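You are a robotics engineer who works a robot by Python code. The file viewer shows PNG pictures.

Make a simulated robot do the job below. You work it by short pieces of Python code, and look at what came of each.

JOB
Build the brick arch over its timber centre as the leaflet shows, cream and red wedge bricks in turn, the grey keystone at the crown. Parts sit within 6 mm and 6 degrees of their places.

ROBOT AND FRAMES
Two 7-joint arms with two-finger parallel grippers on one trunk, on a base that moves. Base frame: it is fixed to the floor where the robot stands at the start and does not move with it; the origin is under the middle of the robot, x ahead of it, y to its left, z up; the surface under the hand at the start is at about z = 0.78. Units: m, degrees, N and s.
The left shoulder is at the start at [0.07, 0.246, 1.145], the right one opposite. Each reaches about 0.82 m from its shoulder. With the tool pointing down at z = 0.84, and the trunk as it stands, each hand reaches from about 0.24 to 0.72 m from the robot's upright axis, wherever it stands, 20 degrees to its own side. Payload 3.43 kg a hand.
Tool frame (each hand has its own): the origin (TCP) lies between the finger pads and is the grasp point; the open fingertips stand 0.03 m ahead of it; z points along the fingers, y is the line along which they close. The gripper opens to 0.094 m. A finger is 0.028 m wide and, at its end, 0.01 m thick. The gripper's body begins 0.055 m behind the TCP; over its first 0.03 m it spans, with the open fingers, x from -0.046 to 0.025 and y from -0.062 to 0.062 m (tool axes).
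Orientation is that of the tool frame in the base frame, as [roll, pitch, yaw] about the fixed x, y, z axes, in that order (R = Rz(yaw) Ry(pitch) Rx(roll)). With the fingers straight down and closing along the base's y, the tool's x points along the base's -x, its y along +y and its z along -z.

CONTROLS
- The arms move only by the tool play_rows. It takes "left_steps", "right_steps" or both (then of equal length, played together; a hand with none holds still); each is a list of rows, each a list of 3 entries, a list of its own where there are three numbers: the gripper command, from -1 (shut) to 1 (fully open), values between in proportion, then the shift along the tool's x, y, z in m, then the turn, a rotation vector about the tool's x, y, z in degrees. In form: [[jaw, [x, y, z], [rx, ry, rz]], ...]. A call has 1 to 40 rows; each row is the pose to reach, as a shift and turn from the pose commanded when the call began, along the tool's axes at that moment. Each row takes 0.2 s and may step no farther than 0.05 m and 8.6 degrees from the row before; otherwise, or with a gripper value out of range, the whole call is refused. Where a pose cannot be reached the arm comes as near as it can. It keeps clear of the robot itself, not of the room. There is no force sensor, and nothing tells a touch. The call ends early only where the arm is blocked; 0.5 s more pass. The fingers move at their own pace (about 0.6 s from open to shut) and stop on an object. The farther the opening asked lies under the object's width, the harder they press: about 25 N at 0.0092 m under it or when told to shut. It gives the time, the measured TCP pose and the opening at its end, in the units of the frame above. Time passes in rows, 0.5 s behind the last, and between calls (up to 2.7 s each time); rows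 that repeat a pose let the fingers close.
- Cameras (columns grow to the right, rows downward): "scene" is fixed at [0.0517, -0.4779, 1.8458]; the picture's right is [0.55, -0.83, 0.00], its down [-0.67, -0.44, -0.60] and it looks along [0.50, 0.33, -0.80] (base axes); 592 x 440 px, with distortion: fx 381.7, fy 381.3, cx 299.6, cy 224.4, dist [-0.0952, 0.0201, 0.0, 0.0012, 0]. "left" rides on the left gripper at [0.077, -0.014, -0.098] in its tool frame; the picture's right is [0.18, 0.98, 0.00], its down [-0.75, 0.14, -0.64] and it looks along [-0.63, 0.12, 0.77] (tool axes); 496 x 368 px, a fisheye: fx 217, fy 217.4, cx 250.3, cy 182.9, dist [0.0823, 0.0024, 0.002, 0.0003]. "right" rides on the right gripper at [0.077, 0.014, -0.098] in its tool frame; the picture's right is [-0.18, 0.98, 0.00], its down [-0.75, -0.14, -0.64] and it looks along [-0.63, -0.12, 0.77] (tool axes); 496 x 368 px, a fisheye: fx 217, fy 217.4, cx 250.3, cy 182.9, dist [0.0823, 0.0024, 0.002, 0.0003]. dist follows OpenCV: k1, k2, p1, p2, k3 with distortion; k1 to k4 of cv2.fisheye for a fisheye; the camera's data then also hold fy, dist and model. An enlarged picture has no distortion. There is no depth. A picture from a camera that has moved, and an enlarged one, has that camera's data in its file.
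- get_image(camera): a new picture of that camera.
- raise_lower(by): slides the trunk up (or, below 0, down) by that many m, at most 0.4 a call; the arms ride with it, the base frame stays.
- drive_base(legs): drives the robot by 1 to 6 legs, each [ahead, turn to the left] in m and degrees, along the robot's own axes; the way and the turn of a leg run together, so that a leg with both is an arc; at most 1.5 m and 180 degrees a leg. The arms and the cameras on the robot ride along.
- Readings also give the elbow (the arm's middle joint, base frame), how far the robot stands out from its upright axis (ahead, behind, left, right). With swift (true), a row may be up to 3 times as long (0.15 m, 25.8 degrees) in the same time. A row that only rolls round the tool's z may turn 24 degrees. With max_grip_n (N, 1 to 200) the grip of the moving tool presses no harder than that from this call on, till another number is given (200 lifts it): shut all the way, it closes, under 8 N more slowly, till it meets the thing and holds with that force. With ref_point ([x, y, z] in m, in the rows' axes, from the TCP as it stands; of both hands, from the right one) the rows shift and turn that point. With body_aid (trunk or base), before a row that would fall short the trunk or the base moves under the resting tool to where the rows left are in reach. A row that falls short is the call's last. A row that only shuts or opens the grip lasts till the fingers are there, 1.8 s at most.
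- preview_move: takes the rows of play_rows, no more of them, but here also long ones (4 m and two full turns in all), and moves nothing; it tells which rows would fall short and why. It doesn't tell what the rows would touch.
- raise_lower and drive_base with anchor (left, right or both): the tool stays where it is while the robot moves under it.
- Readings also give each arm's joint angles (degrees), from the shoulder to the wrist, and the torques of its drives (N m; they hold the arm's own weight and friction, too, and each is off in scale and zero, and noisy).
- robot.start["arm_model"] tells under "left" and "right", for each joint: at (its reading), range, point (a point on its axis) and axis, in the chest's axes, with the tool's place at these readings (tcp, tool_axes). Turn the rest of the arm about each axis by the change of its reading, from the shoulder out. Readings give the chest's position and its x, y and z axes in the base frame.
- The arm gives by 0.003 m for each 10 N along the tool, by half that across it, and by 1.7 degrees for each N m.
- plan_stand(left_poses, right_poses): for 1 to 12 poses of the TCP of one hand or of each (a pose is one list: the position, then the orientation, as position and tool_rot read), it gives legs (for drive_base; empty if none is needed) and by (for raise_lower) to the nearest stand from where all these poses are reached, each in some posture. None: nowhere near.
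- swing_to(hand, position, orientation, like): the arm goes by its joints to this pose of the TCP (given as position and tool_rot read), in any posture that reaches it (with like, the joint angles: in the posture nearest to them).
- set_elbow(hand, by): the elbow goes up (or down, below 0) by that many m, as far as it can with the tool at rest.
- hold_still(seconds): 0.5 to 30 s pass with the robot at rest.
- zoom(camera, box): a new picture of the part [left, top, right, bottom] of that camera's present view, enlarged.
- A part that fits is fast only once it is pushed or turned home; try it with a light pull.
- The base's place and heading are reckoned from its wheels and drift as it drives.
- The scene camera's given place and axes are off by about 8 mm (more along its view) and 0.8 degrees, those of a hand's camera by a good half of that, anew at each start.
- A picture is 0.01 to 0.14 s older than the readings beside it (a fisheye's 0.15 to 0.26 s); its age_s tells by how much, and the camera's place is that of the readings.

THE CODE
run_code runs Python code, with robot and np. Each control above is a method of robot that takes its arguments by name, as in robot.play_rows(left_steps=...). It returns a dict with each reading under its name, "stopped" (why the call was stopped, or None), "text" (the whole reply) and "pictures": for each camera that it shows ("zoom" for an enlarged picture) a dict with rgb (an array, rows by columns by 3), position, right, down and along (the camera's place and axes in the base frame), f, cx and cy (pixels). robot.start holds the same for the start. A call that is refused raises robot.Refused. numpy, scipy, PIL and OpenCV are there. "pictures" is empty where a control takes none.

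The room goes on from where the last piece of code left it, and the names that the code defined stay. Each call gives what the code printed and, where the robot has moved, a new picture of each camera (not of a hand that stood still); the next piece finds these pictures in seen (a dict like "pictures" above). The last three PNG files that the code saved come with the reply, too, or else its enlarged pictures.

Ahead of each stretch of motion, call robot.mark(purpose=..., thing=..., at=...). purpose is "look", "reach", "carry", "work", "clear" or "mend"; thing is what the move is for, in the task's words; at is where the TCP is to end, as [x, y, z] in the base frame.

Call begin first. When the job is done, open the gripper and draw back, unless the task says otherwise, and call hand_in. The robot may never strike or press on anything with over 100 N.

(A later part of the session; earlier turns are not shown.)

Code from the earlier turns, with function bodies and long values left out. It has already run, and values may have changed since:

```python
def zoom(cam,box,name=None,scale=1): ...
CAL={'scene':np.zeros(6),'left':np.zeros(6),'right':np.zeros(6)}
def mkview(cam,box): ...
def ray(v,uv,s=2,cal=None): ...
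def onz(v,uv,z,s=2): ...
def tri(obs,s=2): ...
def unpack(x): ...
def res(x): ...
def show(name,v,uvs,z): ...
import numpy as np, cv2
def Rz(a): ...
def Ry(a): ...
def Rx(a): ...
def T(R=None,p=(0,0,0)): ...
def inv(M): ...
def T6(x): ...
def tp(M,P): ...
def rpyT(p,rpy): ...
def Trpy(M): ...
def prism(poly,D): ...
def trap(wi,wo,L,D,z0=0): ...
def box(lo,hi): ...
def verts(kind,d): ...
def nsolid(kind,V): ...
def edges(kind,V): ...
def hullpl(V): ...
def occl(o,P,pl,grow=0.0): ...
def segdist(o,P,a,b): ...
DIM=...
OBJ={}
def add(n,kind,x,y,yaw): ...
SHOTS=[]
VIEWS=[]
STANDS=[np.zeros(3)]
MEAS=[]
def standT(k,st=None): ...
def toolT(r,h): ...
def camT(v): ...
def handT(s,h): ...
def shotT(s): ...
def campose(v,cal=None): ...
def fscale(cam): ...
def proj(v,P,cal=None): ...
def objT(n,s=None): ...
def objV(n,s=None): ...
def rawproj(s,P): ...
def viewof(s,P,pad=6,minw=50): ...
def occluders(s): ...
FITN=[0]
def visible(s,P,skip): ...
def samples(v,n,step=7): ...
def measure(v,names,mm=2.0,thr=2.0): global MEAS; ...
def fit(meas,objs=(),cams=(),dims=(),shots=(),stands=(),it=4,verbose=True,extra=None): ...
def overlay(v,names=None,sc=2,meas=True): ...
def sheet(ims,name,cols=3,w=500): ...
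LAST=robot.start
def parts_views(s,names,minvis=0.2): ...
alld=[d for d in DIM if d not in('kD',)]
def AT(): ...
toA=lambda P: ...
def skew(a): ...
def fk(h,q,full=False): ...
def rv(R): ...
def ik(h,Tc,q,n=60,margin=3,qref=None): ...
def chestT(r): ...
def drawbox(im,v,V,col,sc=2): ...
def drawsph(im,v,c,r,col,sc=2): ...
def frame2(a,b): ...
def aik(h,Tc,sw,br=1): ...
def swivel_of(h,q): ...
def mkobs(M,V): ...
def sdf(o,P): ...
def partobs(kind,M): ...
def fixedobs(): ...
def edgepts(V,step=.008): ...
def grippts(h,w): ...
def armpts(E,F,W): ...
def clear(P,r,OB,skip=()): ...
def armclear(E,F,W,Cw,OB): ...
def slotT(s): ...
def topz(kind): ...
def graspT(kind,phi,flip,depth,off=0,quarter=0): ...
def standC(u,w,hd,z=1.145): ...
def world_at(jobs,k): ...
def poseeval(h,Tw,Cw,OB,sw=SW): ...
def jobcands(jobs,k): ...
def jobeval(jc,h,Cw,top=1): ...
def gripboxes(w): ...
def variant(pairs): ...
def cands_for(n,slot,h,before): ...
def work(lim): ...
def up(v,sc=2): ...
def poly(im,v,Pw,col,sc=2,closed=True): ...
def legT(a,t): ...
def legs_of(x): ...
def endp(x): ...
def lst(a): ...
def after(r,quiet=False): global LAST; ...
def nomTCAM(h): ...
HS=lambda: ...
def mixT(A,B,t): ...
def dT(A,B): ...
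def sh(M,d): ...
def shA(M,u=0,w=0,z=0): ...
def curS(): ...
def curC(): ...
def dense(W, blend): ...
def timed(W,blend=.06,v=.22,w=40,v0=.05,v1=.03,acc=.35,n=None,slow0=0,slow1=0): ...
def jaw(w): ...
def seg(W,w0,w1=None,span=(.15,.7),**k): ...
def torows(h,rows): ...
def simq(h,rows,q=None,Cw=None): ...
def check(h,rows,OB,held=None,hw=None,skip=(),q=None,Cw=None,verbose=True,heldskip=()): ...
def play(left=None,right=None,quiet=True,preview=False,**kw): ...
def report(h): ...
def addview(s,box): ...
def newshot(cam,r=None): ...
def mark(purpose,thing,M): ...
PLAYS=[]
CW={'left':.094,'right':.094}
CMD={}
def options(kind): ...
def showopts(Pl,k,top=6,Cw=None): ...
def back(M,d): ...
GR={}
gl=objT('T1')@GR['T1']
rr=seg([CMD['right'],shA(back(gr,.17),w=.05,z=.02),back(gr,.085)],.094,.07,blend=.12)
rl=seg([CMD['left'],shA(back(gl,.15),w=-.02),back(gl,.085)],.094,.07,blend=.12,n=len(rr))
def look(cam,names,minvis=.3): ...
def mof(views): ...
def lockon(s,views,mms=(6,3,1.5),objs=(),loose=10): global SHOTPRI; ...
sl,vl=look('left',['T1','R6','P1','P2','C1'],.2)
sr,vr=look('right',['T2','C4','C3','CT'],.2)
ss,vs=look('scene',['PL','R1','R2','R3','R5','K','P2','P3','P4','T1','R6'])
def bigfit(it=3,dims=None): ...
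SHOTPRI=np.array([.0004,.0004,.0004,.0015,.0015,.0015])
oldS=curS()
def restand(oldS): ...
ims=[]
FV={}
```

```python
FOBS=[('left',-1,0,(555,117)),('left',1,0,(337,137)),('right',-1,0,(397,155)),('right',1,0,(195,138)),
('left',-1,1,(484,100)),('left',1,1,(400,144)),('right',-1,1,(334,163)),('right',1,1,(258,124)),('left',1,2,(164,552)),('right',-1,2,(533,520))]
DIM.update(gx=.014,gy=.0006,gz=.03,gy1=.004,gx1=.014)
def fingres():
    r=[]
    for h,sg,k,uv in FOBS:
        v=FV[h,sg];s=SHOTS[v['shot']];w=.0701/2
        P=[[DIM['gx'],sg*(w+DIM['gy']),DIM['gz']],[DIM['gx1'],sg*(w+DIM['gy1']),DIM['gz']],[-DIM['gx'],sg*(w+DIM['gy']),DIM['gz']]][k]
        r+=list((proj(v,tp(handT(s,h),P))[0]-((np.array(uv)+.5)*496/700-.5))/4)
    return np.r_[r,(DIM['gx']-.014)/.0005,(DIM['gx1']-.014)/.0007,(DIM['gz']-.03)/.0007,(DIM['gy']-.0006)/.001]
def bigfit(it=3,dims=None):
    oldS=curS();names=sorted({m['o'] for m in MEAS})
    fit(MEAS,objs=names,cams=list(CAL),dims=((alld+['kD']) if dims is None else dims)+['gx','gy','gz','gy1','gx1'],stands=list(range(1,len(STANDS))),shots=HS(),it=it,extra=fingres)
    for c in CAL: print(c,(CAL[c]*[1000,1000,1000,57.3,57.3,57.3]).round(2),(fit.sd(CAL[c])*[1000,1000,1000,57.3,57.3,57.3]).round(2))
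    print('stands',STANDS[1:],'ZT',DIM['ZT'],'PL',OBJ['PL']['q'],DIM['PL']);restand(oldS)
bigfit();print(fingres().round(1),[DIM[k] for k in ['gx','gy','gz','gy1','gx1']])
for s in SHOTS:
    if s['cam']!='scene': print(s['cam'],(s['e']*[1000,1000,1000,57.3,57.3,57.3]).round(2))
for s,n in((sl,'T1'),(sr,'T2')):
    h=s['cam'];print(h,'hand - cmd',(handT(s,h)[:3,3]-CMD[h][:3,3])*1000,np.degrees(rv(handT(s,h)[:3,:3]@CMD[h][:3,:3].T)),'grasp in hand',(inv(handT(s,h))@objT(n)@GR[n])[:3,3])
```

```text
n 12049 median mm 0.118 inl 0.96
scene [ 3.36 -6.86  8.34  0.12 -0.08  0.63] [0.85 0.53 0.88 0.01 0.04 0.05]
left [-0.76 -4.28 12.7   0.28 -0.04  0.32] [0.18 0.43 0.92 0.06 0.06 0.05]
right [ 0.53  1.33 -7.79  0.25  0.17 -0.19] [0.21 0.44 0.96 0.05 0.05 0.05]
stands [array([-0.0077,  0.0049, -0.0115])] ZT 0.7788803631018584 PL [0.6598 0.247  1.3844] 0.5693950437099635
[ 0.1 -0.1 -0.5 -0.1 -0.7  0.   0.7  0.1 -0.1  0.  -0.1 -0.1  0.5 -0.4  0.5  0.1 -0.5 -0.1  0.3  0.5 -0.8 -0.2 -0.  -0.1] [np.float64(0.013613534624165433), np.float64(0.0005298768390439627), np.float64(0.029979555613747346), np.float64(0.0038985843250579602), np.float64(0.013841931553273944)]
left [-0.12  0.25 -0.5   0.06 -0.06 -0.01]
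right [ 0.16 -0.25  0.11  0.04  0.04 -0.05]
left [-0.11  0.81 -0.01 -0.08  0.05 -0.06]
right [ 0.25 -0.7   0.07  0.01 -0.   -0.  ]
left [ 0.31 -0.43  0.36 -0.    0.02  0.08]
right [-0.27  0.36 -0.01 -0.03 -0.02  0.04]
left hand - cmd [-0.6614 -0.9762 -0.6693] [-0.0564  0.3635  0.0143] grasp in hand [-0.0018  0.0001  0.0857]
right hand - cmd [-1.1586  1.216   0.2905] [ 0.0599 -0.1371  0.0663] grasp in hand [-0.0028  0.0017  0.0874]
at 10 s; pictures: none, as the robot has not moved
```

```python
OB=world_at([],0)
def grab(h,g,wopen,via=(),**k):
    a=seg([CMD[h]]+list(via)+[g],CW[h],wopen,**{**dict(v=.15,v1=.025),**k});return a+[(g,wopen),(g,0.)]
gl=objT('T1')@GR['T1'];gr=objT('T2')@GR['T2']
SYM={'T1':2,'T2':0};SLOT={'T1':'TL','T2':'TR'}
def target(n): return slotT(SLOT[n])@T(Rz(90*SYM[n]))
pl=target('T1')@GR['T1'];pr=target('T2')@GR['T2']
al=grab('left',gl,.07);ar=grab('right',gr,.07,n=len(al)-2)
cr=seg([gr,sh(gr,[0,0,.135]),shA(mixT(gr,pr,.5),u=.02,z=.14),sh(pr,[0,0,.135]),sh(pr,[0,0,.032])],0,blend=[0,.05,.2,.07,0])
cl=seg([gl,sh(gl,[0,0,.135]),sh(pl,[0,0,.135]),sh(pl,[0,0,.032])],0,blend=[0,.05,.07,0],n=len(cr))
print(len(al),len(ar))
check('left',al+cl,OB,held=('post',inv(GR['T1'])),hw=.04,skip=['T1']);check('right',ar+cr,OB,held=('post',inv(GR['T2'])),hw=.04,skip=['T2'])
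play(left=al+cl,right=ar+cr,preview=True)
```

```text
7 7
left 30 rows; ikerr 0.0001; margin 4 (j1 row 19); q4min 58; maxdq 17; swivel [13. 11. 18. 34.  2.] qend [ 156.   18.  -24.  125.   34.  -41. -123.]
   arm min 0.1556 T1 row 4 | 99 99 99 99 99 99 99 99 99 99 99 99 99 99 99 99 99 99 99 99 99 99 99 99 99 99 99 99 99 99
   hand min 0.0404 R6 row 2 | 44 41 40 40 40 40 40 44 50 60 76 94 99 99 99 99 99 99 99 99 99 99 99 99 99 99 79 66 60 59
   held min -0.0000 table row 6 | 99 99 99 99 99 99 0 11 29 41 40 37 36 37 38 39 39 40 41 49 64 78 80 77 79 81 59 36 20 12
right 30 rows; ikerr 0.0128; margin 4 (j2 row 20); q4min 83; maxdq 18; swivel [ 8.  8. 10. -6. -5.] qend [142. -19.  35. 103.  28. -31. -67.]
   arm min 0.1454 CT row 4 | 99 99 99 99 99 99 99 99 99 99 99 99 99 99 99 99 99 99 99 99 99 99 99 99 99 99 99 99 99 99
   hand min 0.0028 C4 row 3 | 38 17 8 2 4 4 18 16 23 54 89 90 72 61 55 54 55 63 79 99 99 99 99 99 99 99 99 80 66 62
   held min -0.0000 table row 6 | 99 99 99 99 99 99 0 16 34 32 31 37 38 40 40 40 39 39 38 47 45 45 45 63 92 91 78 51 24 12
every row is in reach
at 10 s; pictures: scene
```

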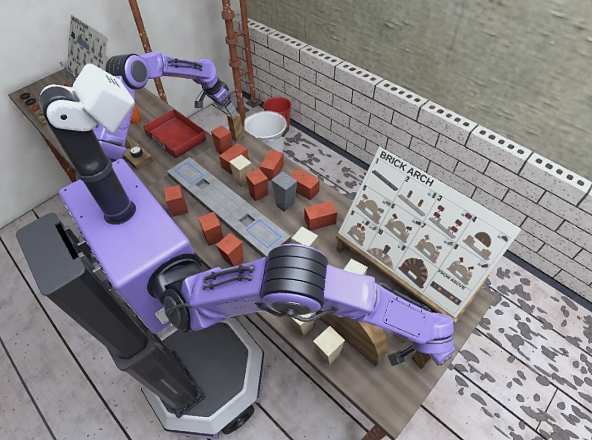

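```python
al=grab('left',gl,.062,span=(0,.4));ar=grab('right',gr,.057,n=len(al)-2,span=(0,.4))
cr=seg([gr,sh(gr,[0,0,.125]),shA(mixT(gr,pr,.5),u=.06,z=.12),sh(pr,[0,0,.11]),sh(pr,[0,0,.032])],0,blend=[0,.04,.2,.07,0])
cl=seg([gl,sh(gl,[0,0,.13]),sh(pl,[0,0,.10]),sh(pl,[0,0,.032])],0,blend=[0,.04,.05,0],n=len(cr))
check('left',al+cl,OB,held=('post',inv(GR['T1'])),hw=.04,skip=['T1']);Q=check('right',ar+cr,OB,held=('post',inv(GR['T2'])),hw=.04,skip=['T2'])
print(np.c_[np.degrees(Q).round(),simq('right',ar+cr)[1]*1000][7:])
play(left=al+cl,right=ar+cr,preview=True)
p=PLAYS[0]
for mg_ in(0,2,4,8,12):
    q=np.radians(p['prev']['right_joint angles'])
    for M,w in p['rows']['right']: q,e=ik('right',inv(p['S']@chestT(p['prev']))@M,q,margin=mg_)
    print(mg_,np.degrees(q).round(1))
```

```text
left 29 rows; ikerr 0.0000; margin 4 (j1 row 20); q4min 58; maxdq 14; swivel [13. 11. 13. 26. 31. 11.] qend [ 158.   24.  -23.  125.   21.  -39. -114.]
   arm min 0.1556 T1 row 4 | 99 99 99 99 99 99 99 99 99 99 99 99 99 99 99 99 99 99 99 99 99 99 99 99 99 99 99 99 99
   hand min 0.0404 R6 row 2 | 44 41 40 40 40 40 40 44 51 61 78 94 93 89 87 86 84 83 82 84 90 99 99 99 99 83 66 60 59
   held min -0.0000 table row 6 | 99 99 99 99 99 99 0 11 30 41 41 37 30 27 26 24 23 22 23 36 53 53 60 66 73 59 36 20 12
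right 29 rows; ikerr 0.0000; margin 9 (j2 row 28); q4min 83; maxdq 6; swivel [ 8.  8.  7. 12. 13. 14.] qend [138. -14.  38. 103.  12. -30. -56.]
   arm min 0.1454 CT row 4 | 99 99 99 99 99 99 99 99 99 99 99 99 99 99 99 99 99 99 99 99 99 99 99 99 99 99 99 99 99
   hand min 0.0091 C4 row 3 | 39 20 12 9 10 10 18 16 23 57 85 85 73 69 69 71 74 74 74 76 85 85 87 99 99 99 82 66 62
   held min -0.0000 table row 6 | 99 99 99 99 99 99 0 17 34 32 25 26 26 32 46 25 25 25 38 24 24 23 27 63 90 82 51 25 12
[[140.      40.     -28.      84.      19.     -32.     -42.       0.0008]
 [144.      37.     -30.      86.      20.     -35.     -40.       0.0062]
 [149.      34.     -33.      86.      21.     -41.     -37.       0.0153]
 [154.      30.     -34.      90.      21.     -43.     -37.       0.0136]
 [157.      27.     -31.      96.      19.     -41.     -40.       0.0092]
 [159.      25.     -28.     102.      18.     -39.     -42.       0.0085]
 [160.      23.     -24.     106.      17.     -38.     -44.       0.0088]
 [161.      21.     -20.     110.      16.     -37.     -46.       0.0094]
 [161.      19.     -15.     113.      16.     -36.     -47.       0.0103]
 [161.      17.     -10.     115.      15.     -35.     -48.       0.0111]
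 [161.      15.      -5.     117.      15.     -34.     -49.       0.0115]
 [160.      14.       1.     118.      15.     -34.     -50.       0.0115]
 [159.      12.       6.     119.      15.     -34.     -50.       0.0108]
 [158.       9.      12.     119.      15.     -34.     -50.       0.0096]
 [157.       7.      18.     118.      15.     -34.     -50.       0.0082]
 [155.       4.      24.     117.      15.     -34.     -51.       0.0073]
 [154.       1.      29.     115.      15.     -35.     -51.       0.0085]
 [152.      -3.      34.     111.      15.     -37.     -50.       0.0111]
 [149.      -7.      38.     107.      15.     -38.     -51.       0.016 ]
 [144.     -11.      39.     104.      14.     -35.     -53.       0.0113]
 [140.     -13.      38.     103.      13.     -32.     -55.       0.002 ]
 [138.     -14.      38.     103.      12.     -30.     -56.       0.0002]]
every row is in reach
0 [158.5  39.3 -34.5  92.6   5.1 -36.4 -31.9]
2 [156.3  36.8 -35.6  92.6  12.3 -36.3 -37. ]
4 [154.1  34.4 -36.9  92.6  19.6 -36.7 -41.9]
8 [149.8  29.8 -39.5  92.6  33.5 -38.4 -50.6]
12 [145.5  25.4 -42.3  92.6  46.2 -41.4 -57.6]
at 10 s; pictures: scene
```

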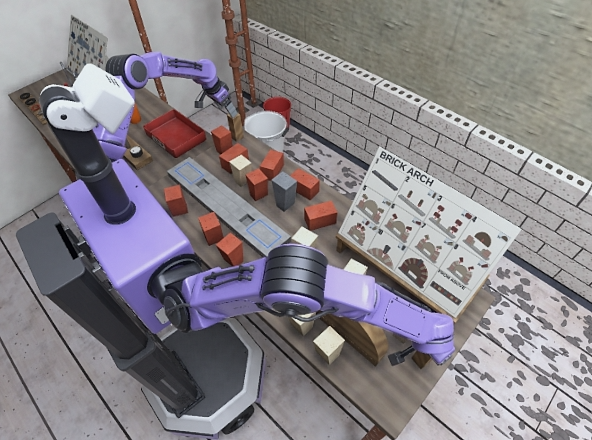

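```python
def attach(n,h):
    o=OBJ[n];H=curS()@toolT(LAST,h);k=n+'h'
    while k in OBJ: k+='h'
    T0=inv(mixT(H,CMD[h],.5))@objT(n);o['gone']=True
    OBJ[k]=dict(kind=o['kind'],mode='held',hand=h,T0=T0,q=np.zeros(6),pri=np.array([.003,.003,.003,.03,.03,.03]));HELD[h]=k;FITN[0]+=1;return k
HELD={}
mark('reach','timber posts',gl)
r=play(left=al,right=ar)
if all(.034<r[h+'_width']<.042 for h in CMD):
    attach('T1','left');attach('T2','right')
    mark('carry','timber posts',pl)
    r=play(left=cl,right=cr)
```

```text
left t 12.6 at [0.2818 0.2636 0.8731] off mm [-0.9  2.1 -0.2] deg [0.1  0.1  0.11] w 0.0438 q [115.  31.  -1.  58.   7. -42. -13.] sw 11 chest z 1.1464
right t 12.6 at [ 0.0134 -0.8319  0.8749] off mm [-1.4 -0.9  1.6] deg [-0.09  0.02 -0.14] w 0.0441 q [138.  41. -26.  83.  18. -30. -43.] sw 9 chest z 1.1464
at 13 s; pictures: scene, right, left
```

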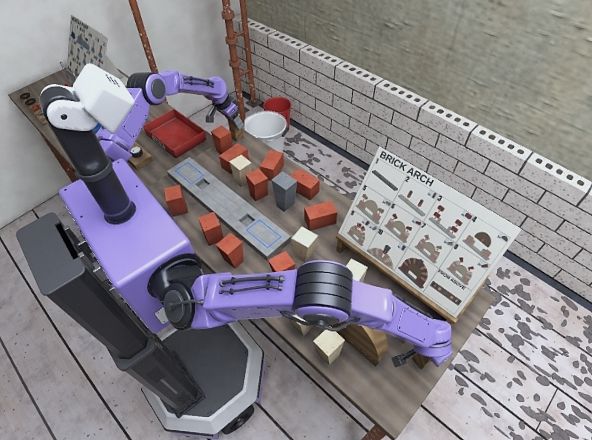

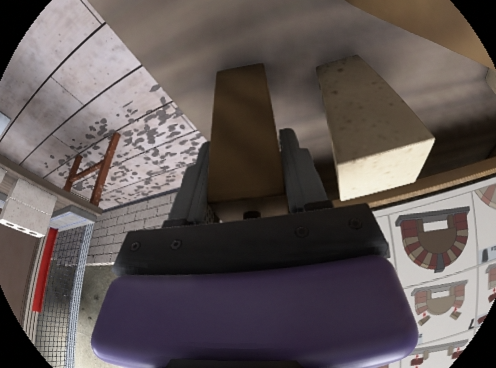

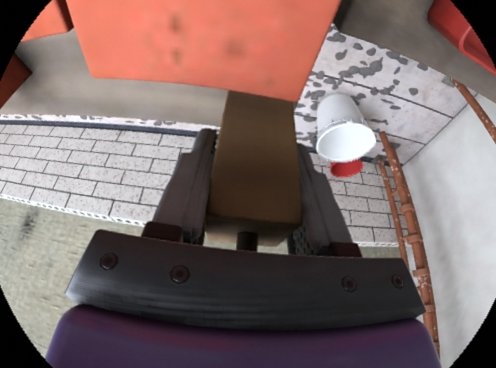

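```python
print(r['text'])
g=robot.get_image(camera='left');print(g['text'],g.keys())
attach('T1','left');attach('T2','right')
sl=newshot('left');sr=newshot('right')
ims=[]
for s,b in((sl,[170,80,340,260]),(sr,[160,50,340,230])):
    v=addview(s,b);ims.append(overlay(v,[HELD[s['cam']]]))
sheet(ims,'a.png',2,900)
```

```text
clock: 12.6
left_position: [0.9881, 0.4603, 0.8731]
left_tool_rot: [179.9, 19.9, 168.0]
left_width: 0.0438
left_joint angles: [114.8, 30.6, -1.4, 57.8, 6.9, -41.6, -13.3]
left_joint torques: [16.83, -5.06, 2.04, -5.86, 0.26, 0.22, 0.07]
left_elbow: [0.636, 0.4389, 1.2228]
right_position: [0.5331, -0.5718, 0.8749]
right_tool_rot: [-179.9, 20.0, 158.0]
right_width: 0.0441
right_joint angles: [138.2, 41.3, -26.1, 83.4, 18.3, -30.4, -43.0]
right_joint torques: [8.99, -7.26, 1.59, -9.07, 0.23, 0.26, 0.11]
right_elbow: [0.3318, -0.3476, 1.2831]
left joints allow a turn about the tool's z of: [190.0, -210.0]
right joints allow a turn about the tool's z of: [240.0, -180.0]
trunk travel left (down, up): [-0.725, 0.115]
robot x, y, heading: [0.2321, 0.1435, -15.7]
stands out: [0.666, 0.272, 0.558, 0.659]
chest position: [0.2339, 0.1441, 1.1464]
chest axes: [[0.9623, -0.2721, -0.0001], [0.2721, 0.9623, -0.0001], [0.0001, 0.0, 1.0]]
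taken dict_keys(['stopped', 'text', 'taken', 'pictures'])
at 13 s; pictures: a.png
```

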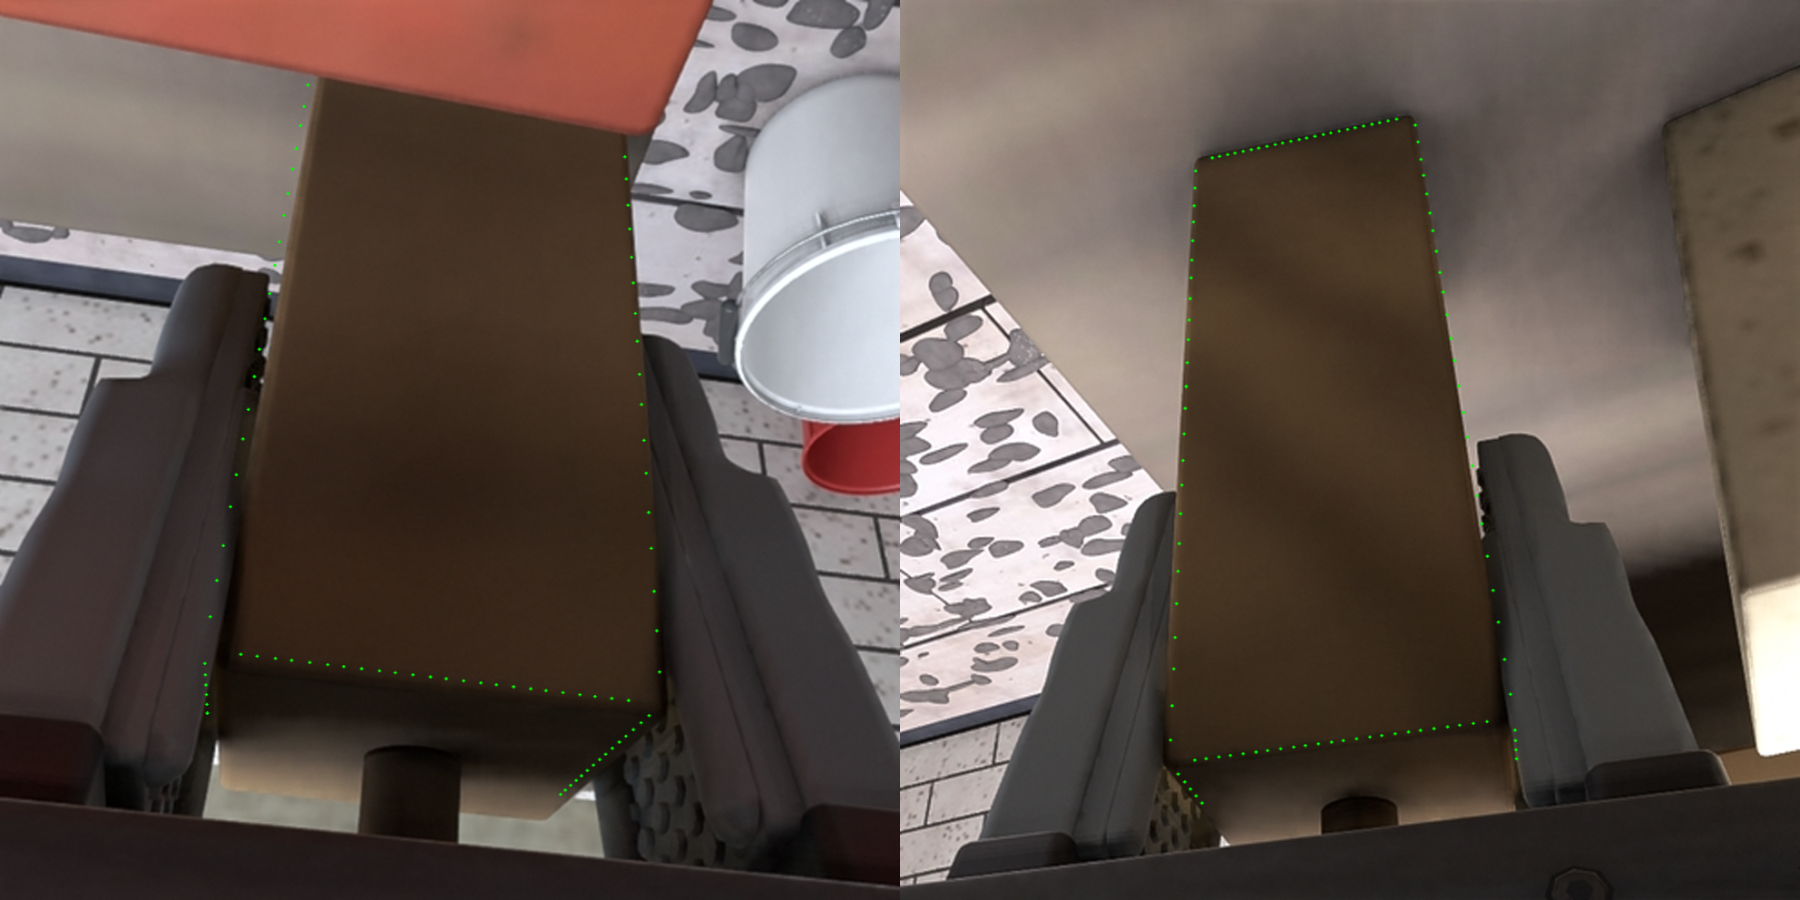

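```python
mark('carry','timber posts',pl)
r=play(left=cl,right=cr)
```

```text
left t 17.6 at [0.0003 0.128  0.9166] off mm [0.3 2.2 1.6] deg [-0.1  -0.09 -0.04] w 0.0438 q [ 162.   30.  -22.  125.    8.  -39. -103.] sw 20 chest z 1.1456
right t 17.6 at [-0.0006 -0.1267  0.9143] off mm [-0.6 -0.9 -0.7] deg [-0.1  -0.19 -0.04] w 0.0441 q [138. -14.  38. 103.  11. -30. -55.] sw 16 chest z 1.1456
at 18 s; pictures: scene, right, left
```

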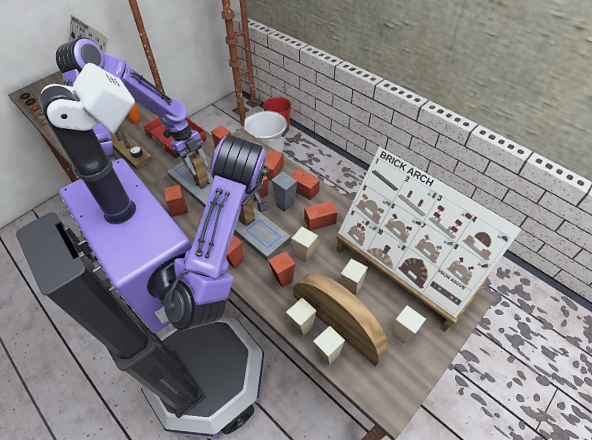

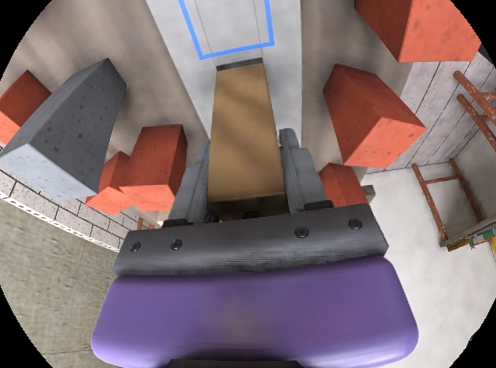

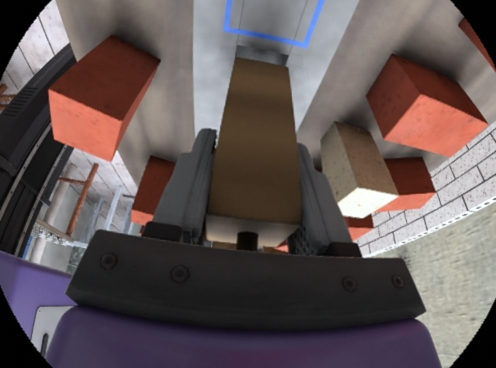

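```python
src=open('lib2.py').read()
a=src.index('def fit(');b=src.index('def overlay')
f=src[a:b]
f=f.replace("    par=[(OBJ[n]['q']","    OFF=rep(bevoff);kx={k:i for i,k in enumerate(keys)};KI=rep(lambda m:kx[(m['o'],VIEWS[m['v']]['shot'] if OBJ[m['o']]['mode']=='held' else -1)])\n    par=[(OBJ[n]['q']",1)
f=f.replace("V=cat([tp(objT(n,SHOTS[s] if s>=0 else None),VL[OBJ[n]['kind']]) for n,s in keys]);P=V[I]*(1-t)+V[J]*t",
 "MO=[objT(n,SHOTS[s] if s>=0 else None) for n,s in keys];V=cat([tp(M_,VL[OBJ[n]['kind']]) for M_,(n,s) in zip(MO,keys)]);P=V[I]*(1-t)+V[J]*t\n        RB=np.array([M_[:3,:3]*DIM[BEV[OBJ[n]['kind']]] for M_,(n,s) in zip(MO,keys)]);P=P+np.einsum('nij,nj->ni',RB[KI],OFF)")
f='''
BEV={'wedge':'rb','pier':'rb','key':'rb','post':'rt','centre':'rc','plate':'rp'}
def bevoff(m):
    if 'off' not in m:
        n=m['o'];k=OBJ[n]['kind'];V=verts(k,DIM);i,j,n1,n2,ty=edges(k,V)[m['ei']];v=VIEWS[m['v']];s=SHOTS[v['shot']]
        if n1@n2>.99: m['off']=np.zeros(3);return m['off']
        d=tp(inv(objT(n,s)),shotT(s)[:3,3])-(V[i]+V[j])/2;no=(n1+n2)/np.linalg.norm(n1+n2)
        if min(n1@d,n2@d)<0:
            w=np.cross(d,V[j]-V[i]);w/=np.linalg.norm(w);no=w*np.sign(w@no)
        m['off']=no-(n1+n2)/(1+n1@n2)
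    return m['off']
'''+f
open('lib7.py','w').write(f);exec(f)
DIM.update(rb=.001,rt=.001,rc=.0003,rp=.0001)
for s in(sl,sr): pass
alld=alld+['rb','rt','rc','rp']
bigfit();print({k:round(float(v),4) for k,v in DIM.items()})
sl,vl=look('left',['PL','R1','R2','C1','P1','R5'],.2);sr,vr=look('right',['PL','K','R2','R3','R5','P2'],.2)
lockon(sl,vl);lockon(sr,vr)
```

```text
n 12049 median mm 0.117 inl 0.97
scene [ 3.35 -6.9   8.33  0.12 -0.08  0.63] [0.85 0.53 0.88 0.01 0.04 0.05]
left [-0.76 -4.27 12.71  0.28 -0.04  0.32] [0.18 0.43 0.92 0.06 0.06 0.05]
right [ 0.53  1.35 -7.77  0.26  0.17 -0.19] [0.21 0.44 0.96 0.05 0.05 0.05]
stands [array([-0.0077,  0.0049, -0.0115])] ZT 0.7788529054365014 PL [0.6599 0.247  1.3844] 0.5693808010680692
{'wi': 0.0376, 'wo': 0.0621, 'Lw': 0.0988, 'D': 0.0553, 'kwi': 0.0372, 'kwo': 0.0695, 'kL': 0.129, 'kD': 0.0553, 'Lp': 0.0994, 'Hp': 0.0638, 'a': 0.0394, 'h': 0.1191, 'cR': 0.1581, 'cs': 0.0299, 'cH': 0.1581, 'ct': 0.0433, 'PL': 0.5694, 'PW': 0.1099, 'PH': 0.0297, 'hx': 0.1257, 'ha': 0.0413, 'hb': 0.0415, 'bx': 0.21, 'ba': 0.104, 'bb': 0.0602, 'ZT': 0.7789, 'hd': 0.02, 'gx': 0.0136, 'gy': 0.0005, 'gz': 0.03, 'gy1': 0.0039, 'gx1': 0.0138, 'rb': 0.0, 'rt': 0.0002, 'rc': -0.0005, 'rp': -0.0}
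n 541 median mm 0.143 inl 0.92
left e [-2.2192  0.8676 -1.4824 -0.0679  0.0926  0.0133]
n 854 median mm 0.130 inl 0.93
right e [ 0.9099 -1.3903 -1.403   0.002   0.1185  0.0161]
at 18 s; pictures: 183_zoom.png, 184_zoom.png, 185_zoom.png
```

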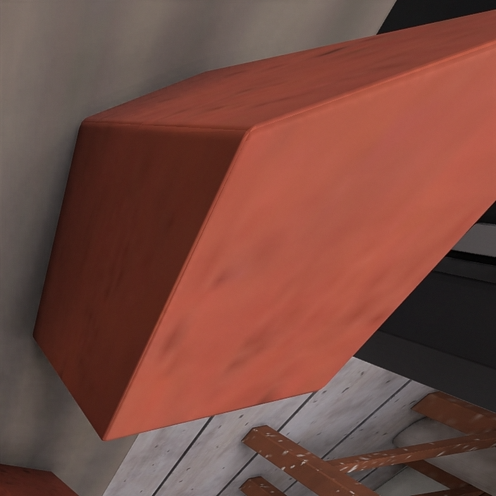

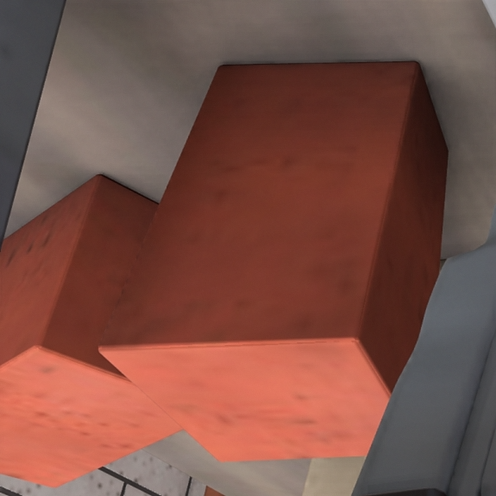

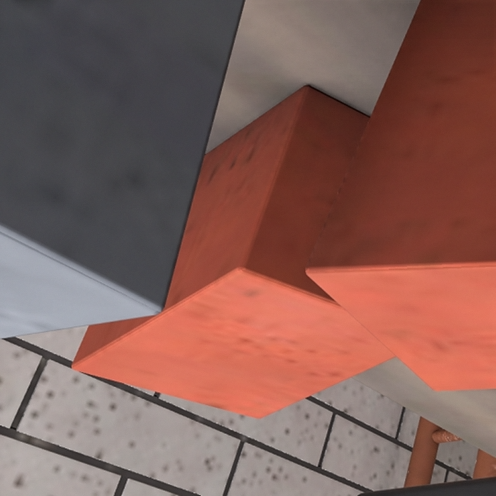

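```python
alld=[d for d in alld if d not in('rb','rt','rc','rp')];DIM.update(rb=.0008,rt=.001,rc=0.,rp=0.)
bigfit()
for s in SHOTS:
    if s['id'] in HS(): print(s['cam'],(s['e']*[1000,1000,1000,57.3,57.3,57.3]).round(2))
print({k:round(float(v),4) for k,v in DIM.items()});print(fingres().round(1))
def heldviews(s,n,extra=()):
    Vl=verts(OBJ[n]['kind'],DIM);M=objT(n,s);lo,hi=Vl.min(0),Vl.max(0);out=[]
    for a,b in((0,.5),(.5,1)):
        v=viewof(s,tp(M,box((lo[0],lo[1],lo[2]+a*(hi[2]-lo[2])),(hi[0],hi[1],lo[2]+b*(hi[2]-lo[2])))),pad=8)
        if v: v['for']=n;out.append(v)
    return out
hl=heldviews(sl,'T1h');hr=heldviews(sr,'T2h')
ss=newshot('scene');hs=parts_views(ss,['T1h','T2h'],.1)
for mm in(3,1.5,1):
    for v in hl+hr+hs: measure(v,[v['for']]+(['PL'] if v['cam']!='scene' else []),mm if v['cam']!='scene' else mm+1)
    fit(mof(hl+hr+vl+vr),objs=['T1h','T2h'],shots=[sl['id'],sr['id']])
def poseerr(M,G):
    Ai=inv(AT())[:3,:3];return (1000*Ai@(M[:3,3]-G[:3,3])).round(2),np.degrees(Ai@rv(M[:3,:3]@G[:3,:3].T)).round(2)
for s,n in((sl,'T1'),(sr,'T2')): print(n,OBJ[n+'h']['q'],fit.sd(OBJ[n+'h']['q']),poseerr(objT(n+'h',s),target(n)))
sheet([overlay(v,[v['for'],'PL']) for v in hl+hr+hs],'a.png',3,640)
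```

```text
n 13444 median mm 0.120 inl 0.96
scene [ 3.23 -6.75  7.13  0.12 -0.07  0.65] [0.76 0.52 0.68 0.01 0.03 0.04]
left [-0.62 -4.05 12.48  0.3  -0.04  0.35] [0.17 0.42 0.41 0.05 0.05 0.05]
right [ 0.42  1.48 -8.24  0.29  0.15 -0.18] [0.18 0.42 0.42 0.05 0.05 0.05]
stands [array([-0.0073,  0.0045, -0.0116])] ZT 0.7781454543536441 PL [0.66   0.2473 1.3839] 0.570134516282265
left [-0.05  0.39 -0.29  0.06 -0.07 -0.  ]
right [ 0.08 -0.39  0.47  0.04  0.   -0.05]
left [ 0.2   1.37  0.34 -0.06  0.06 -0.06]
right [ 0.42 -0.51  0.46  0.01 -0.02 -0.  ]
left [ 0.59  0.2   0.66 -0.03  0.    0.08]
right [ 0.18  0.08  0.22 -0.01 -0.03  0.02]
left [-1.16  0.23 -1.23 -0.06  0.02  0.01]
right [ 0.35 -0.7  -0.67  0.01  0.08  0.02]
{'wi': 0.0379, 'wo': 0.0627, 'Lw': 0.0994, 'D': 0.0558, 'kwi': 0.0376, 'kwo': 0.0701, 'kL': 0.1295, 'kD': 0.0558, 'Lp': 0.0999, 'Hp': 0.0643, 'a': 0.0398, 'h': 0.1198, 'cR': 0.1583, 'cs': 0.0304, 'cH': 0.1581, 'ct': 0.0435, 'PL': 0.5701, 'PW': 0.11, 'PH': 0.0299, 'hx': 0.1259, 'ha': 0.0414, 'hb': 0.0415, 'bx': 0.2102, 'ba': 0.1042, 'bb': 0.0603, 'ZT': 0.7781, 'hd': 0.02, 'gx': 0.0136, 'gy': 0.0006, 'gz': 0.0298, 'gy1': 0.0039, 'gx1': 0.0139, 'rb': 0.0008, 'rt': 0.001, 'rc': 0.0, 'rp': 0.0}
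[-0.7 -0.3 -0.9 -0.4 -0.2  0.4  1.1  0.5 -0.8 -0.3 -0.6 -0.6  1.  -0.1  0.8  0.4 -0.8 -0.2  0.7  0.8 -0.7 -0.1 -0.3  0. ]
n 1764 median mm 0.099 inl 0.94
n 1770 median mm 0.100 inl 0.94
n 1779 median mm 0.100 inl 0.94
T1 [ 0.0009  0.0012  0.0004 -0.0017  0.006   0.0068] [0.0002 0.0002 0.0002 0.0021 0.003  0.0082] (array([-0.01, -0.5 , 35.73]), array([0.32, 0.01, 0.36]))
T2 [-0.0008 -0.0002  0.0003  0.0031 -0.0058  0.0037] [0.0002 0.0003 0.0002 0.0019 0.003  0.0105] (array([-0.75, -2.3 , 32.33]), array([0.13, 0.19, 0.36]))
at 18 s; pictures: a.png
```

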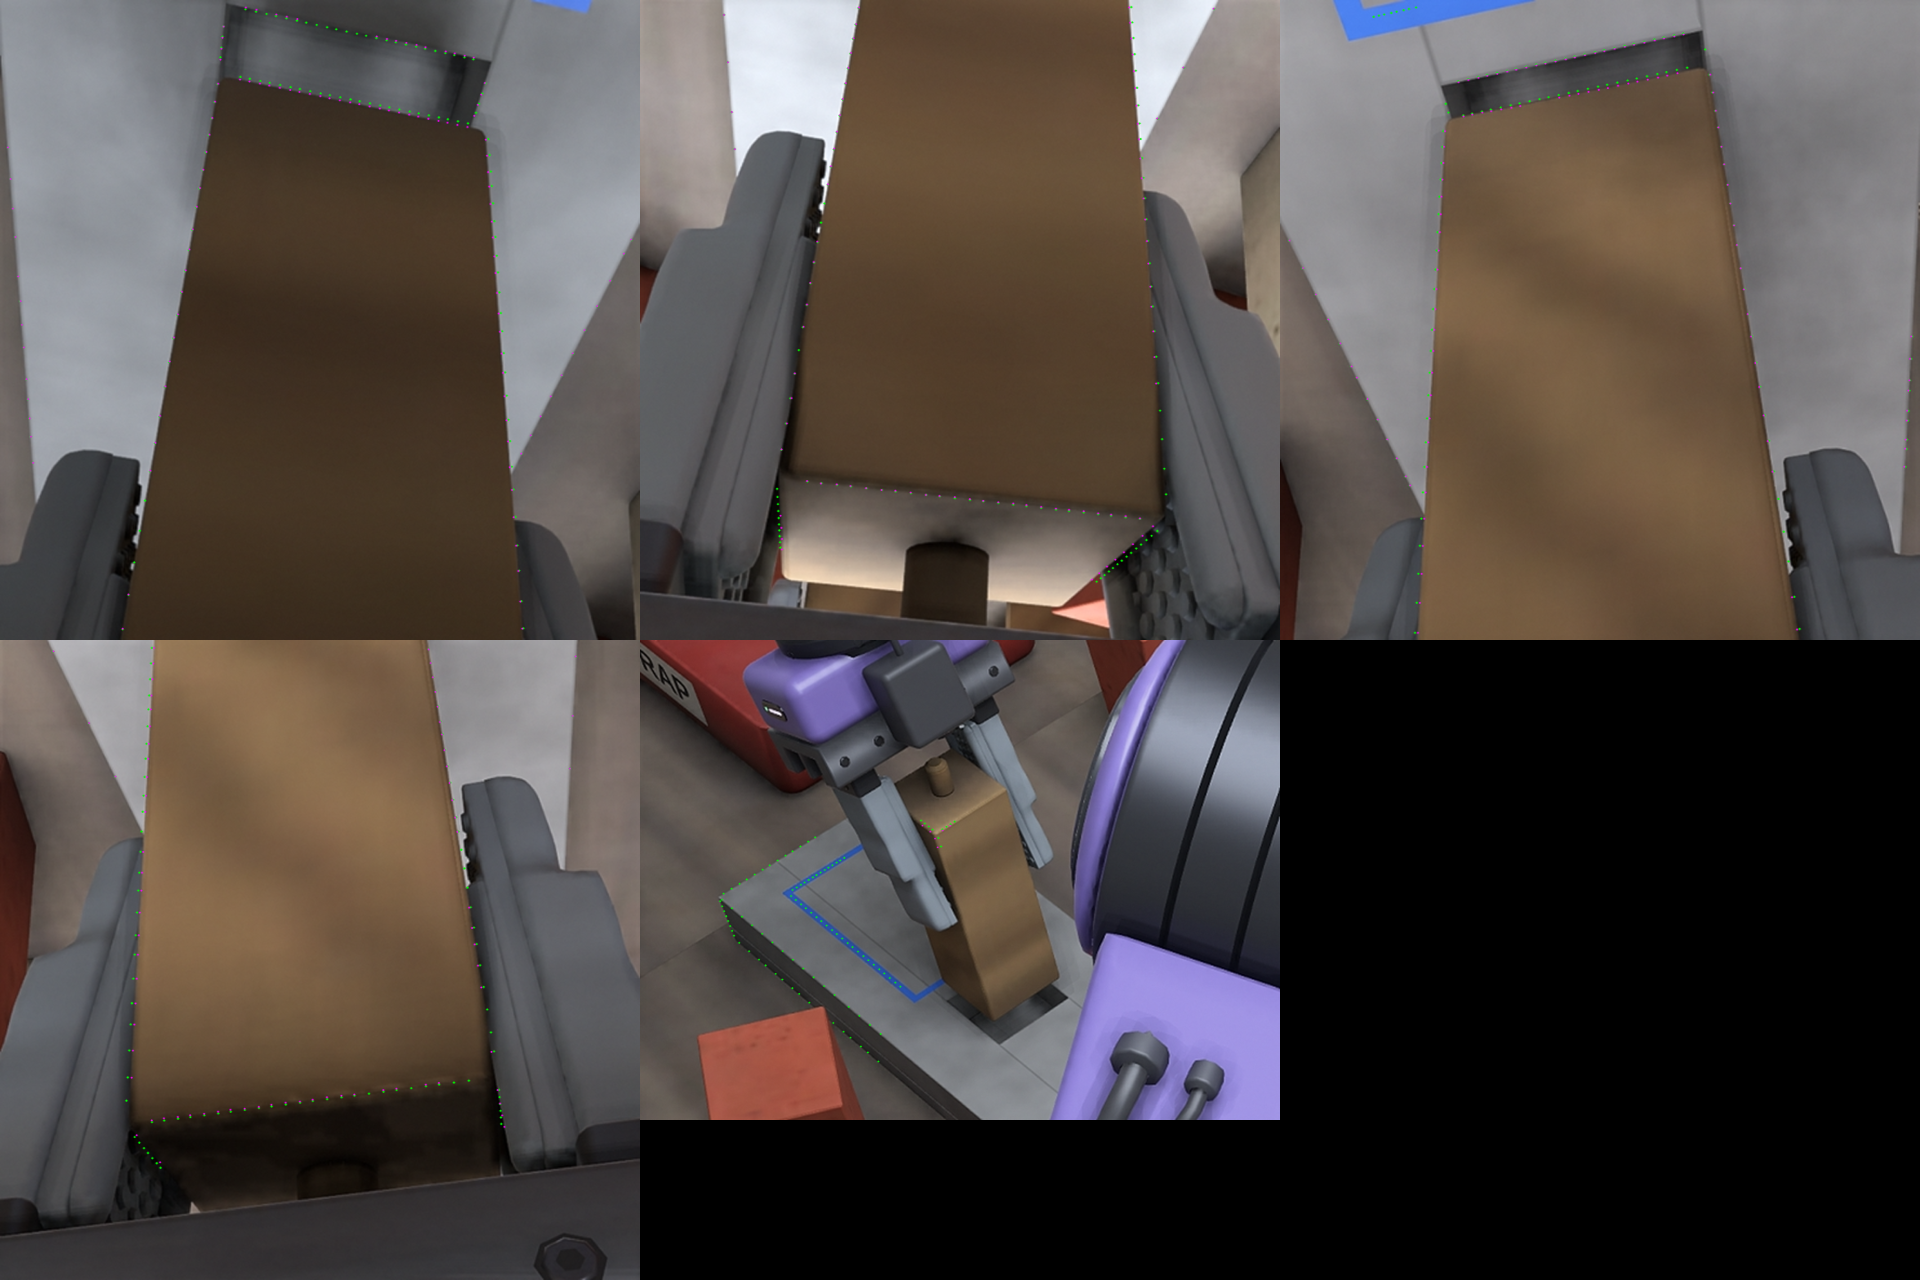

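```python
SHOTPRI=np.array([.0007,.0007,.0007,.0015,.0015,.0015])
def square(T0):
    R=T0[:3,:3];y=R[:,1];sg=np.sign(y[1]);ax=np.cross(y,[0,sg,0]);R=cv2.Rodrigues(ax)[0]@R;p=T0[:3,3].copy();p[1]=0;return T(R,p)
HPRI=np.array([.003,.0005,.003,.005,.03,.005])
def attach(n,h):
    o=OBJ[n];H=curS()@toolT(LAST,h);k=n+'h'
    while k in OBJ: k+='h'
    T0=square(inv(mixT(H,CMD[h],.4))@objT(n));o['gone']=True
    OBJ[k]=dict(kind=o['kind'],mode='held',hand=h,T0=T0,q=np.zeros(6),pri=HPRI.copy());HELD[h]=k;FITN[0]+=1;return k
for n in('T1h','T2h'):
    o=OBJ[n];M=o['T0']@T6(o['q']);o['T0']=square(M);o['q'][:]=0;o['pri']=HPRI.copy();print((inv(o['T0'])@M)[:3,3])
fit(mof(hl+hr+vl+vr),objs=['T1h','T2h'],shots=[sl['id'],sr['id']])
for s,n in((sl,'T1'),(sr,'T2')): print(n,OBJ[n+'h']['q'],poseerr(objT(n+'h',s),target(n)))
def cmd_for(h,s,goal): return goal@inv(objT(HELD[h],s))@CMD[h]
gl=cmd_for('left',sl,sh(target('T1'),[0,0,.0225]));gr=cmd_for('right',sr,sh(target('T2'),[0,0,.0225]))
mark('carry','timber posts',gl)
r=play(left=seg([CMD['left'],gl],0,v=.04,v0=.02,v1=.015,n=3),right=seg([CMD['right'],gr],0,v=.04,v0=.02,v1=.015,n=3))
def hover(h,names,n=None,goal=None,show=True):
    n=n or HELD[h];s,vs=look(h,names,.2);lockon(s,vs,mms=(4,2,1.5));hv=heldviews(s,n)
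    for mm in(2.5,1.5,1):
        for v in hv: measure(v,[n]+[x for x in names[:1]],mm)
        fit([m for m in MEAS if m['o']==n]+[m for m in mof(hv+vs) if m['o']!=n],objs=[n],shots=sorted({VIEWS[m['v']]['shot'] for m in MEAS if m['o']==n and VIEWS[m['v']]['cam']!='scene'}|{s['id']}),verbose=mm==1) if False else fitheld(s,n,hv+vs,mm==1)
    print(n,'q',(OBJ[n]['q']*[1000,1000,1000,57.3,57.3,57.3]).round(2),'sd',(fit.sd(OBJ[n]['q'])*[1000,1000,1000,57.3,57.3,57.3]).round(2))
    if goal is not None: print('  err',poseerr(objT(n,s),goal))
    s['hv']=hv;s['vs']=vs;return s
def fitheld(s,n,views,verbose=True):
    global SHOTPRI
    keep=SHOTPRI.copy();SHOTPRI=keep*2;fit(mof(views),objs=[n],shots=[s['id']],verbose=verbose);SHOTPRI=keep
sl=hover('left',['PL','R1','R2','C1','P1','R5'],goal=target('T1'));sr=hover('right',['PL','K','R2','R3','R5'],goal=target('T2'))
sheet([overlay(s['hv'][0],[HELD[s['cam']],'PL']) for s in(sl,sr)],'a.png',2,800)
```

```text
[0. 0. 0.]
[ 0.      0.0004 -0.    ]
n 1779 median mm 0.102 inl 0.94
T1 [-0.     -0.      0.     -0.0026 -0.0002  0.0017] (array([-0.05, -0.49, 35.79]), array([0.33, 0.01, 0.13]))
T2 [ 0.      0.0003 -0.      0.0029  0.0003  0.0002] (array([-0.59, -2.28, 32.32]), array([0.12, 0.14, 0.09]))
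left t 18.9 at [-0.0003  0.1263  0.9034] off mm [-0.8  0.3  1.7] deg [ 0.23 -0.08  0.09] w 0.0438 q [ 160.   32.  -21.  125.    7.  -37. -104.] sw 20 chest z 1.1455
right t 18.9 at [ 0.0002 -0.123   0.9046] off mm [-0.6  1.  -0.6] deg [ 0.02 -0.05  0.05] w 0.0441 q [137. -15.  38. 102.  10. -29. -55.] sw 16 chest z 1.1455
n 479 median mm 0.096 inl 0.92
left e [ 1.4548  0.5879  0.3831 -0.0608 -0.0318 -0.1076]
n 635 median mm 0.090 inl 0.94
T1h q [-1.35 -0.07 -0.08 -0.09  0.62 -0.05] sd [0.16 0.18 0.16 0.11 0.17 0.25]
  err (array([-0.2 ,  1.55, 19.85]), array([ 0.9 , -0.01,  0.1 ]))
n 683 median mm 0.125 inl 0.96
right e [ 0.0292 -0.7426  0.0278  0.0274  0.0409 -0.0262]
n 860 median mm 0.117 inl 0.96
T2h q [-2.65  0.42 -0.84  0.28  1.61  0.08] sd [0.18 0.2  0.24 0.12 0.18 0.26]
  err (array([-0.15, -1.58, 20.48]), array([-1.51,  0.26,  0.1 ]))
at 19 s; pictures: scene, right, left, a.png
```

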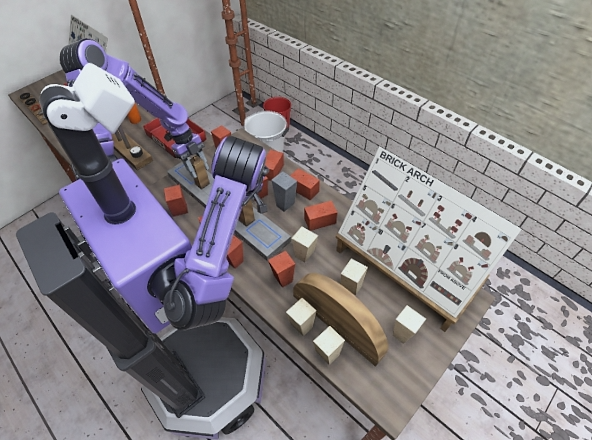

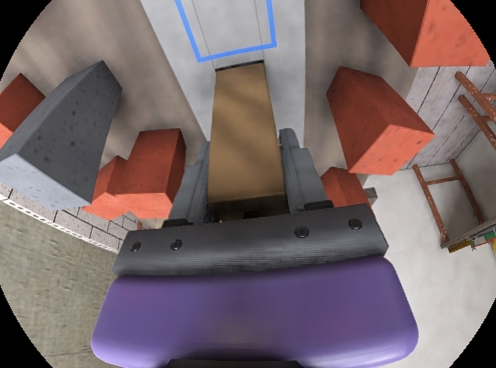

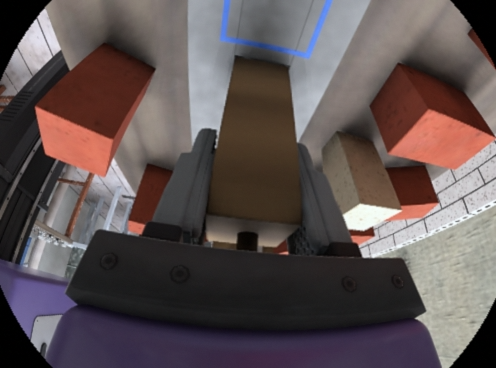

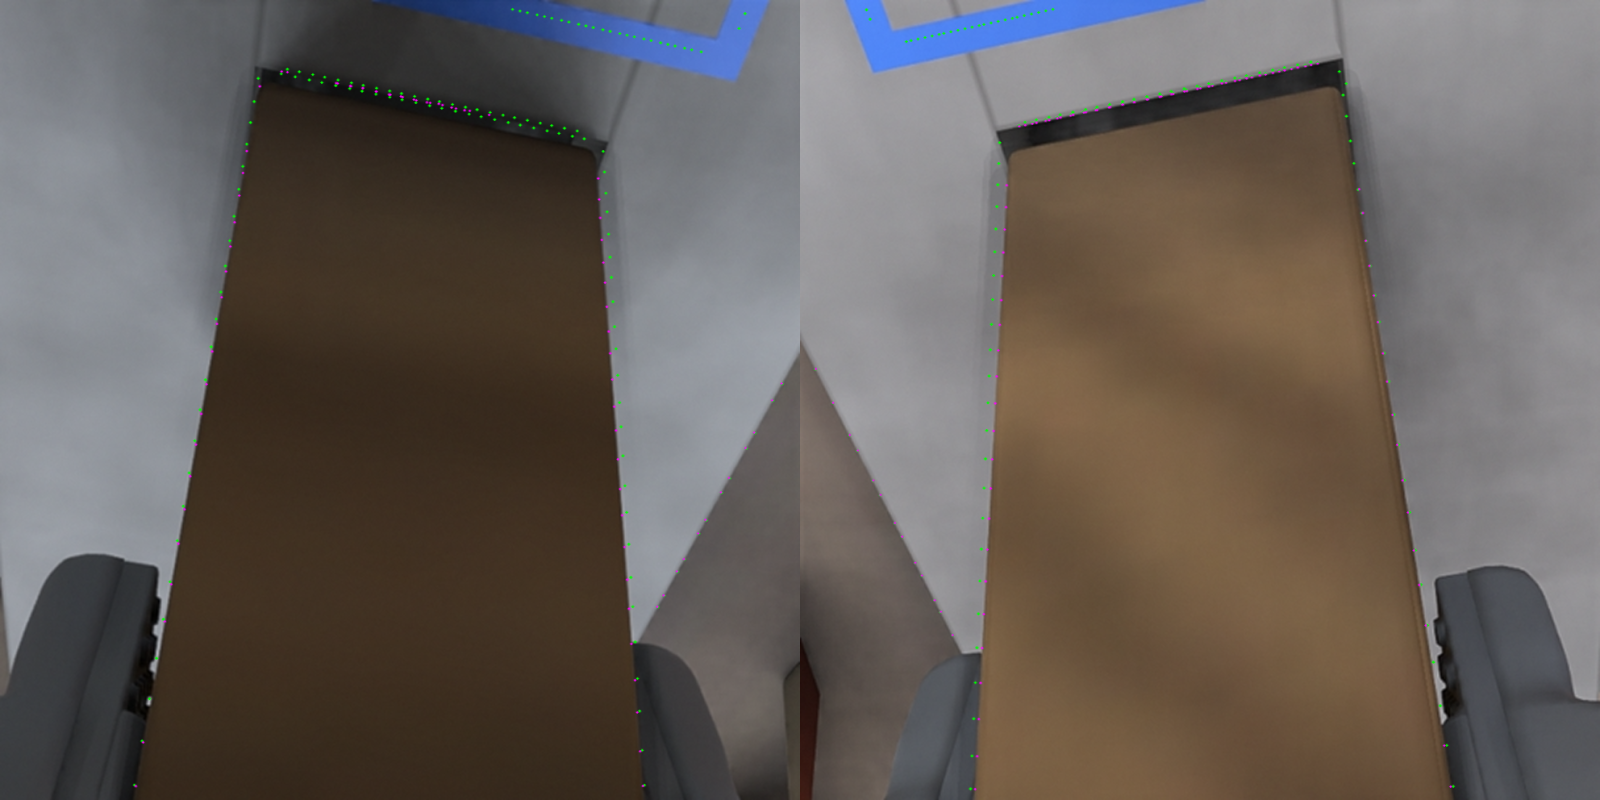

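```python
for s,n,q0 in((sl,'T1h',[0,0,0,-.0026,-.0002,.0017]),(sr,'T2h',[0,.0003,0,.0029,.0003,.0002])):
    OBJ[n]['q'][:]=q0;FITN[0]+=1
    for _ in range(2):
        for v in s['hv']: measure(v,[n,'PL'],.5)
        fitheld(s,n,s['hv']+s['vs'])
    print(n,(OBJ[n]['q']*[1000,1000,1000,57.3,57.3,57.3]).round(2),poseerr(objT(n,s),target(n[:2])))
sheet([overlay(s['hv'][0],[HELD[s['cam']],'PL']) for s in(sl,sr)],'a.png',2,800)
```

```text
n 641 median mm 0.085 inl 0.94
n 626 median mm 0.085 inl 0.94
T1h [-0.48 -0.09  0.03 -0.18  0.17  0.01] (array([-0.22,  0.68, 19.96]), array([0.45, 0.08, 0.15]))
n 867 median mm 0.100 inl 0.97
n 867 median mm 0.102 inl 0.97
T2h [-0.06  0.23 -0.09  0.16  0.07  0.04] (array([ 0.03,  1.  , 21.23]), array([0.02, 0.14, 0.06]))
at 19 s; pictures: a.png
```

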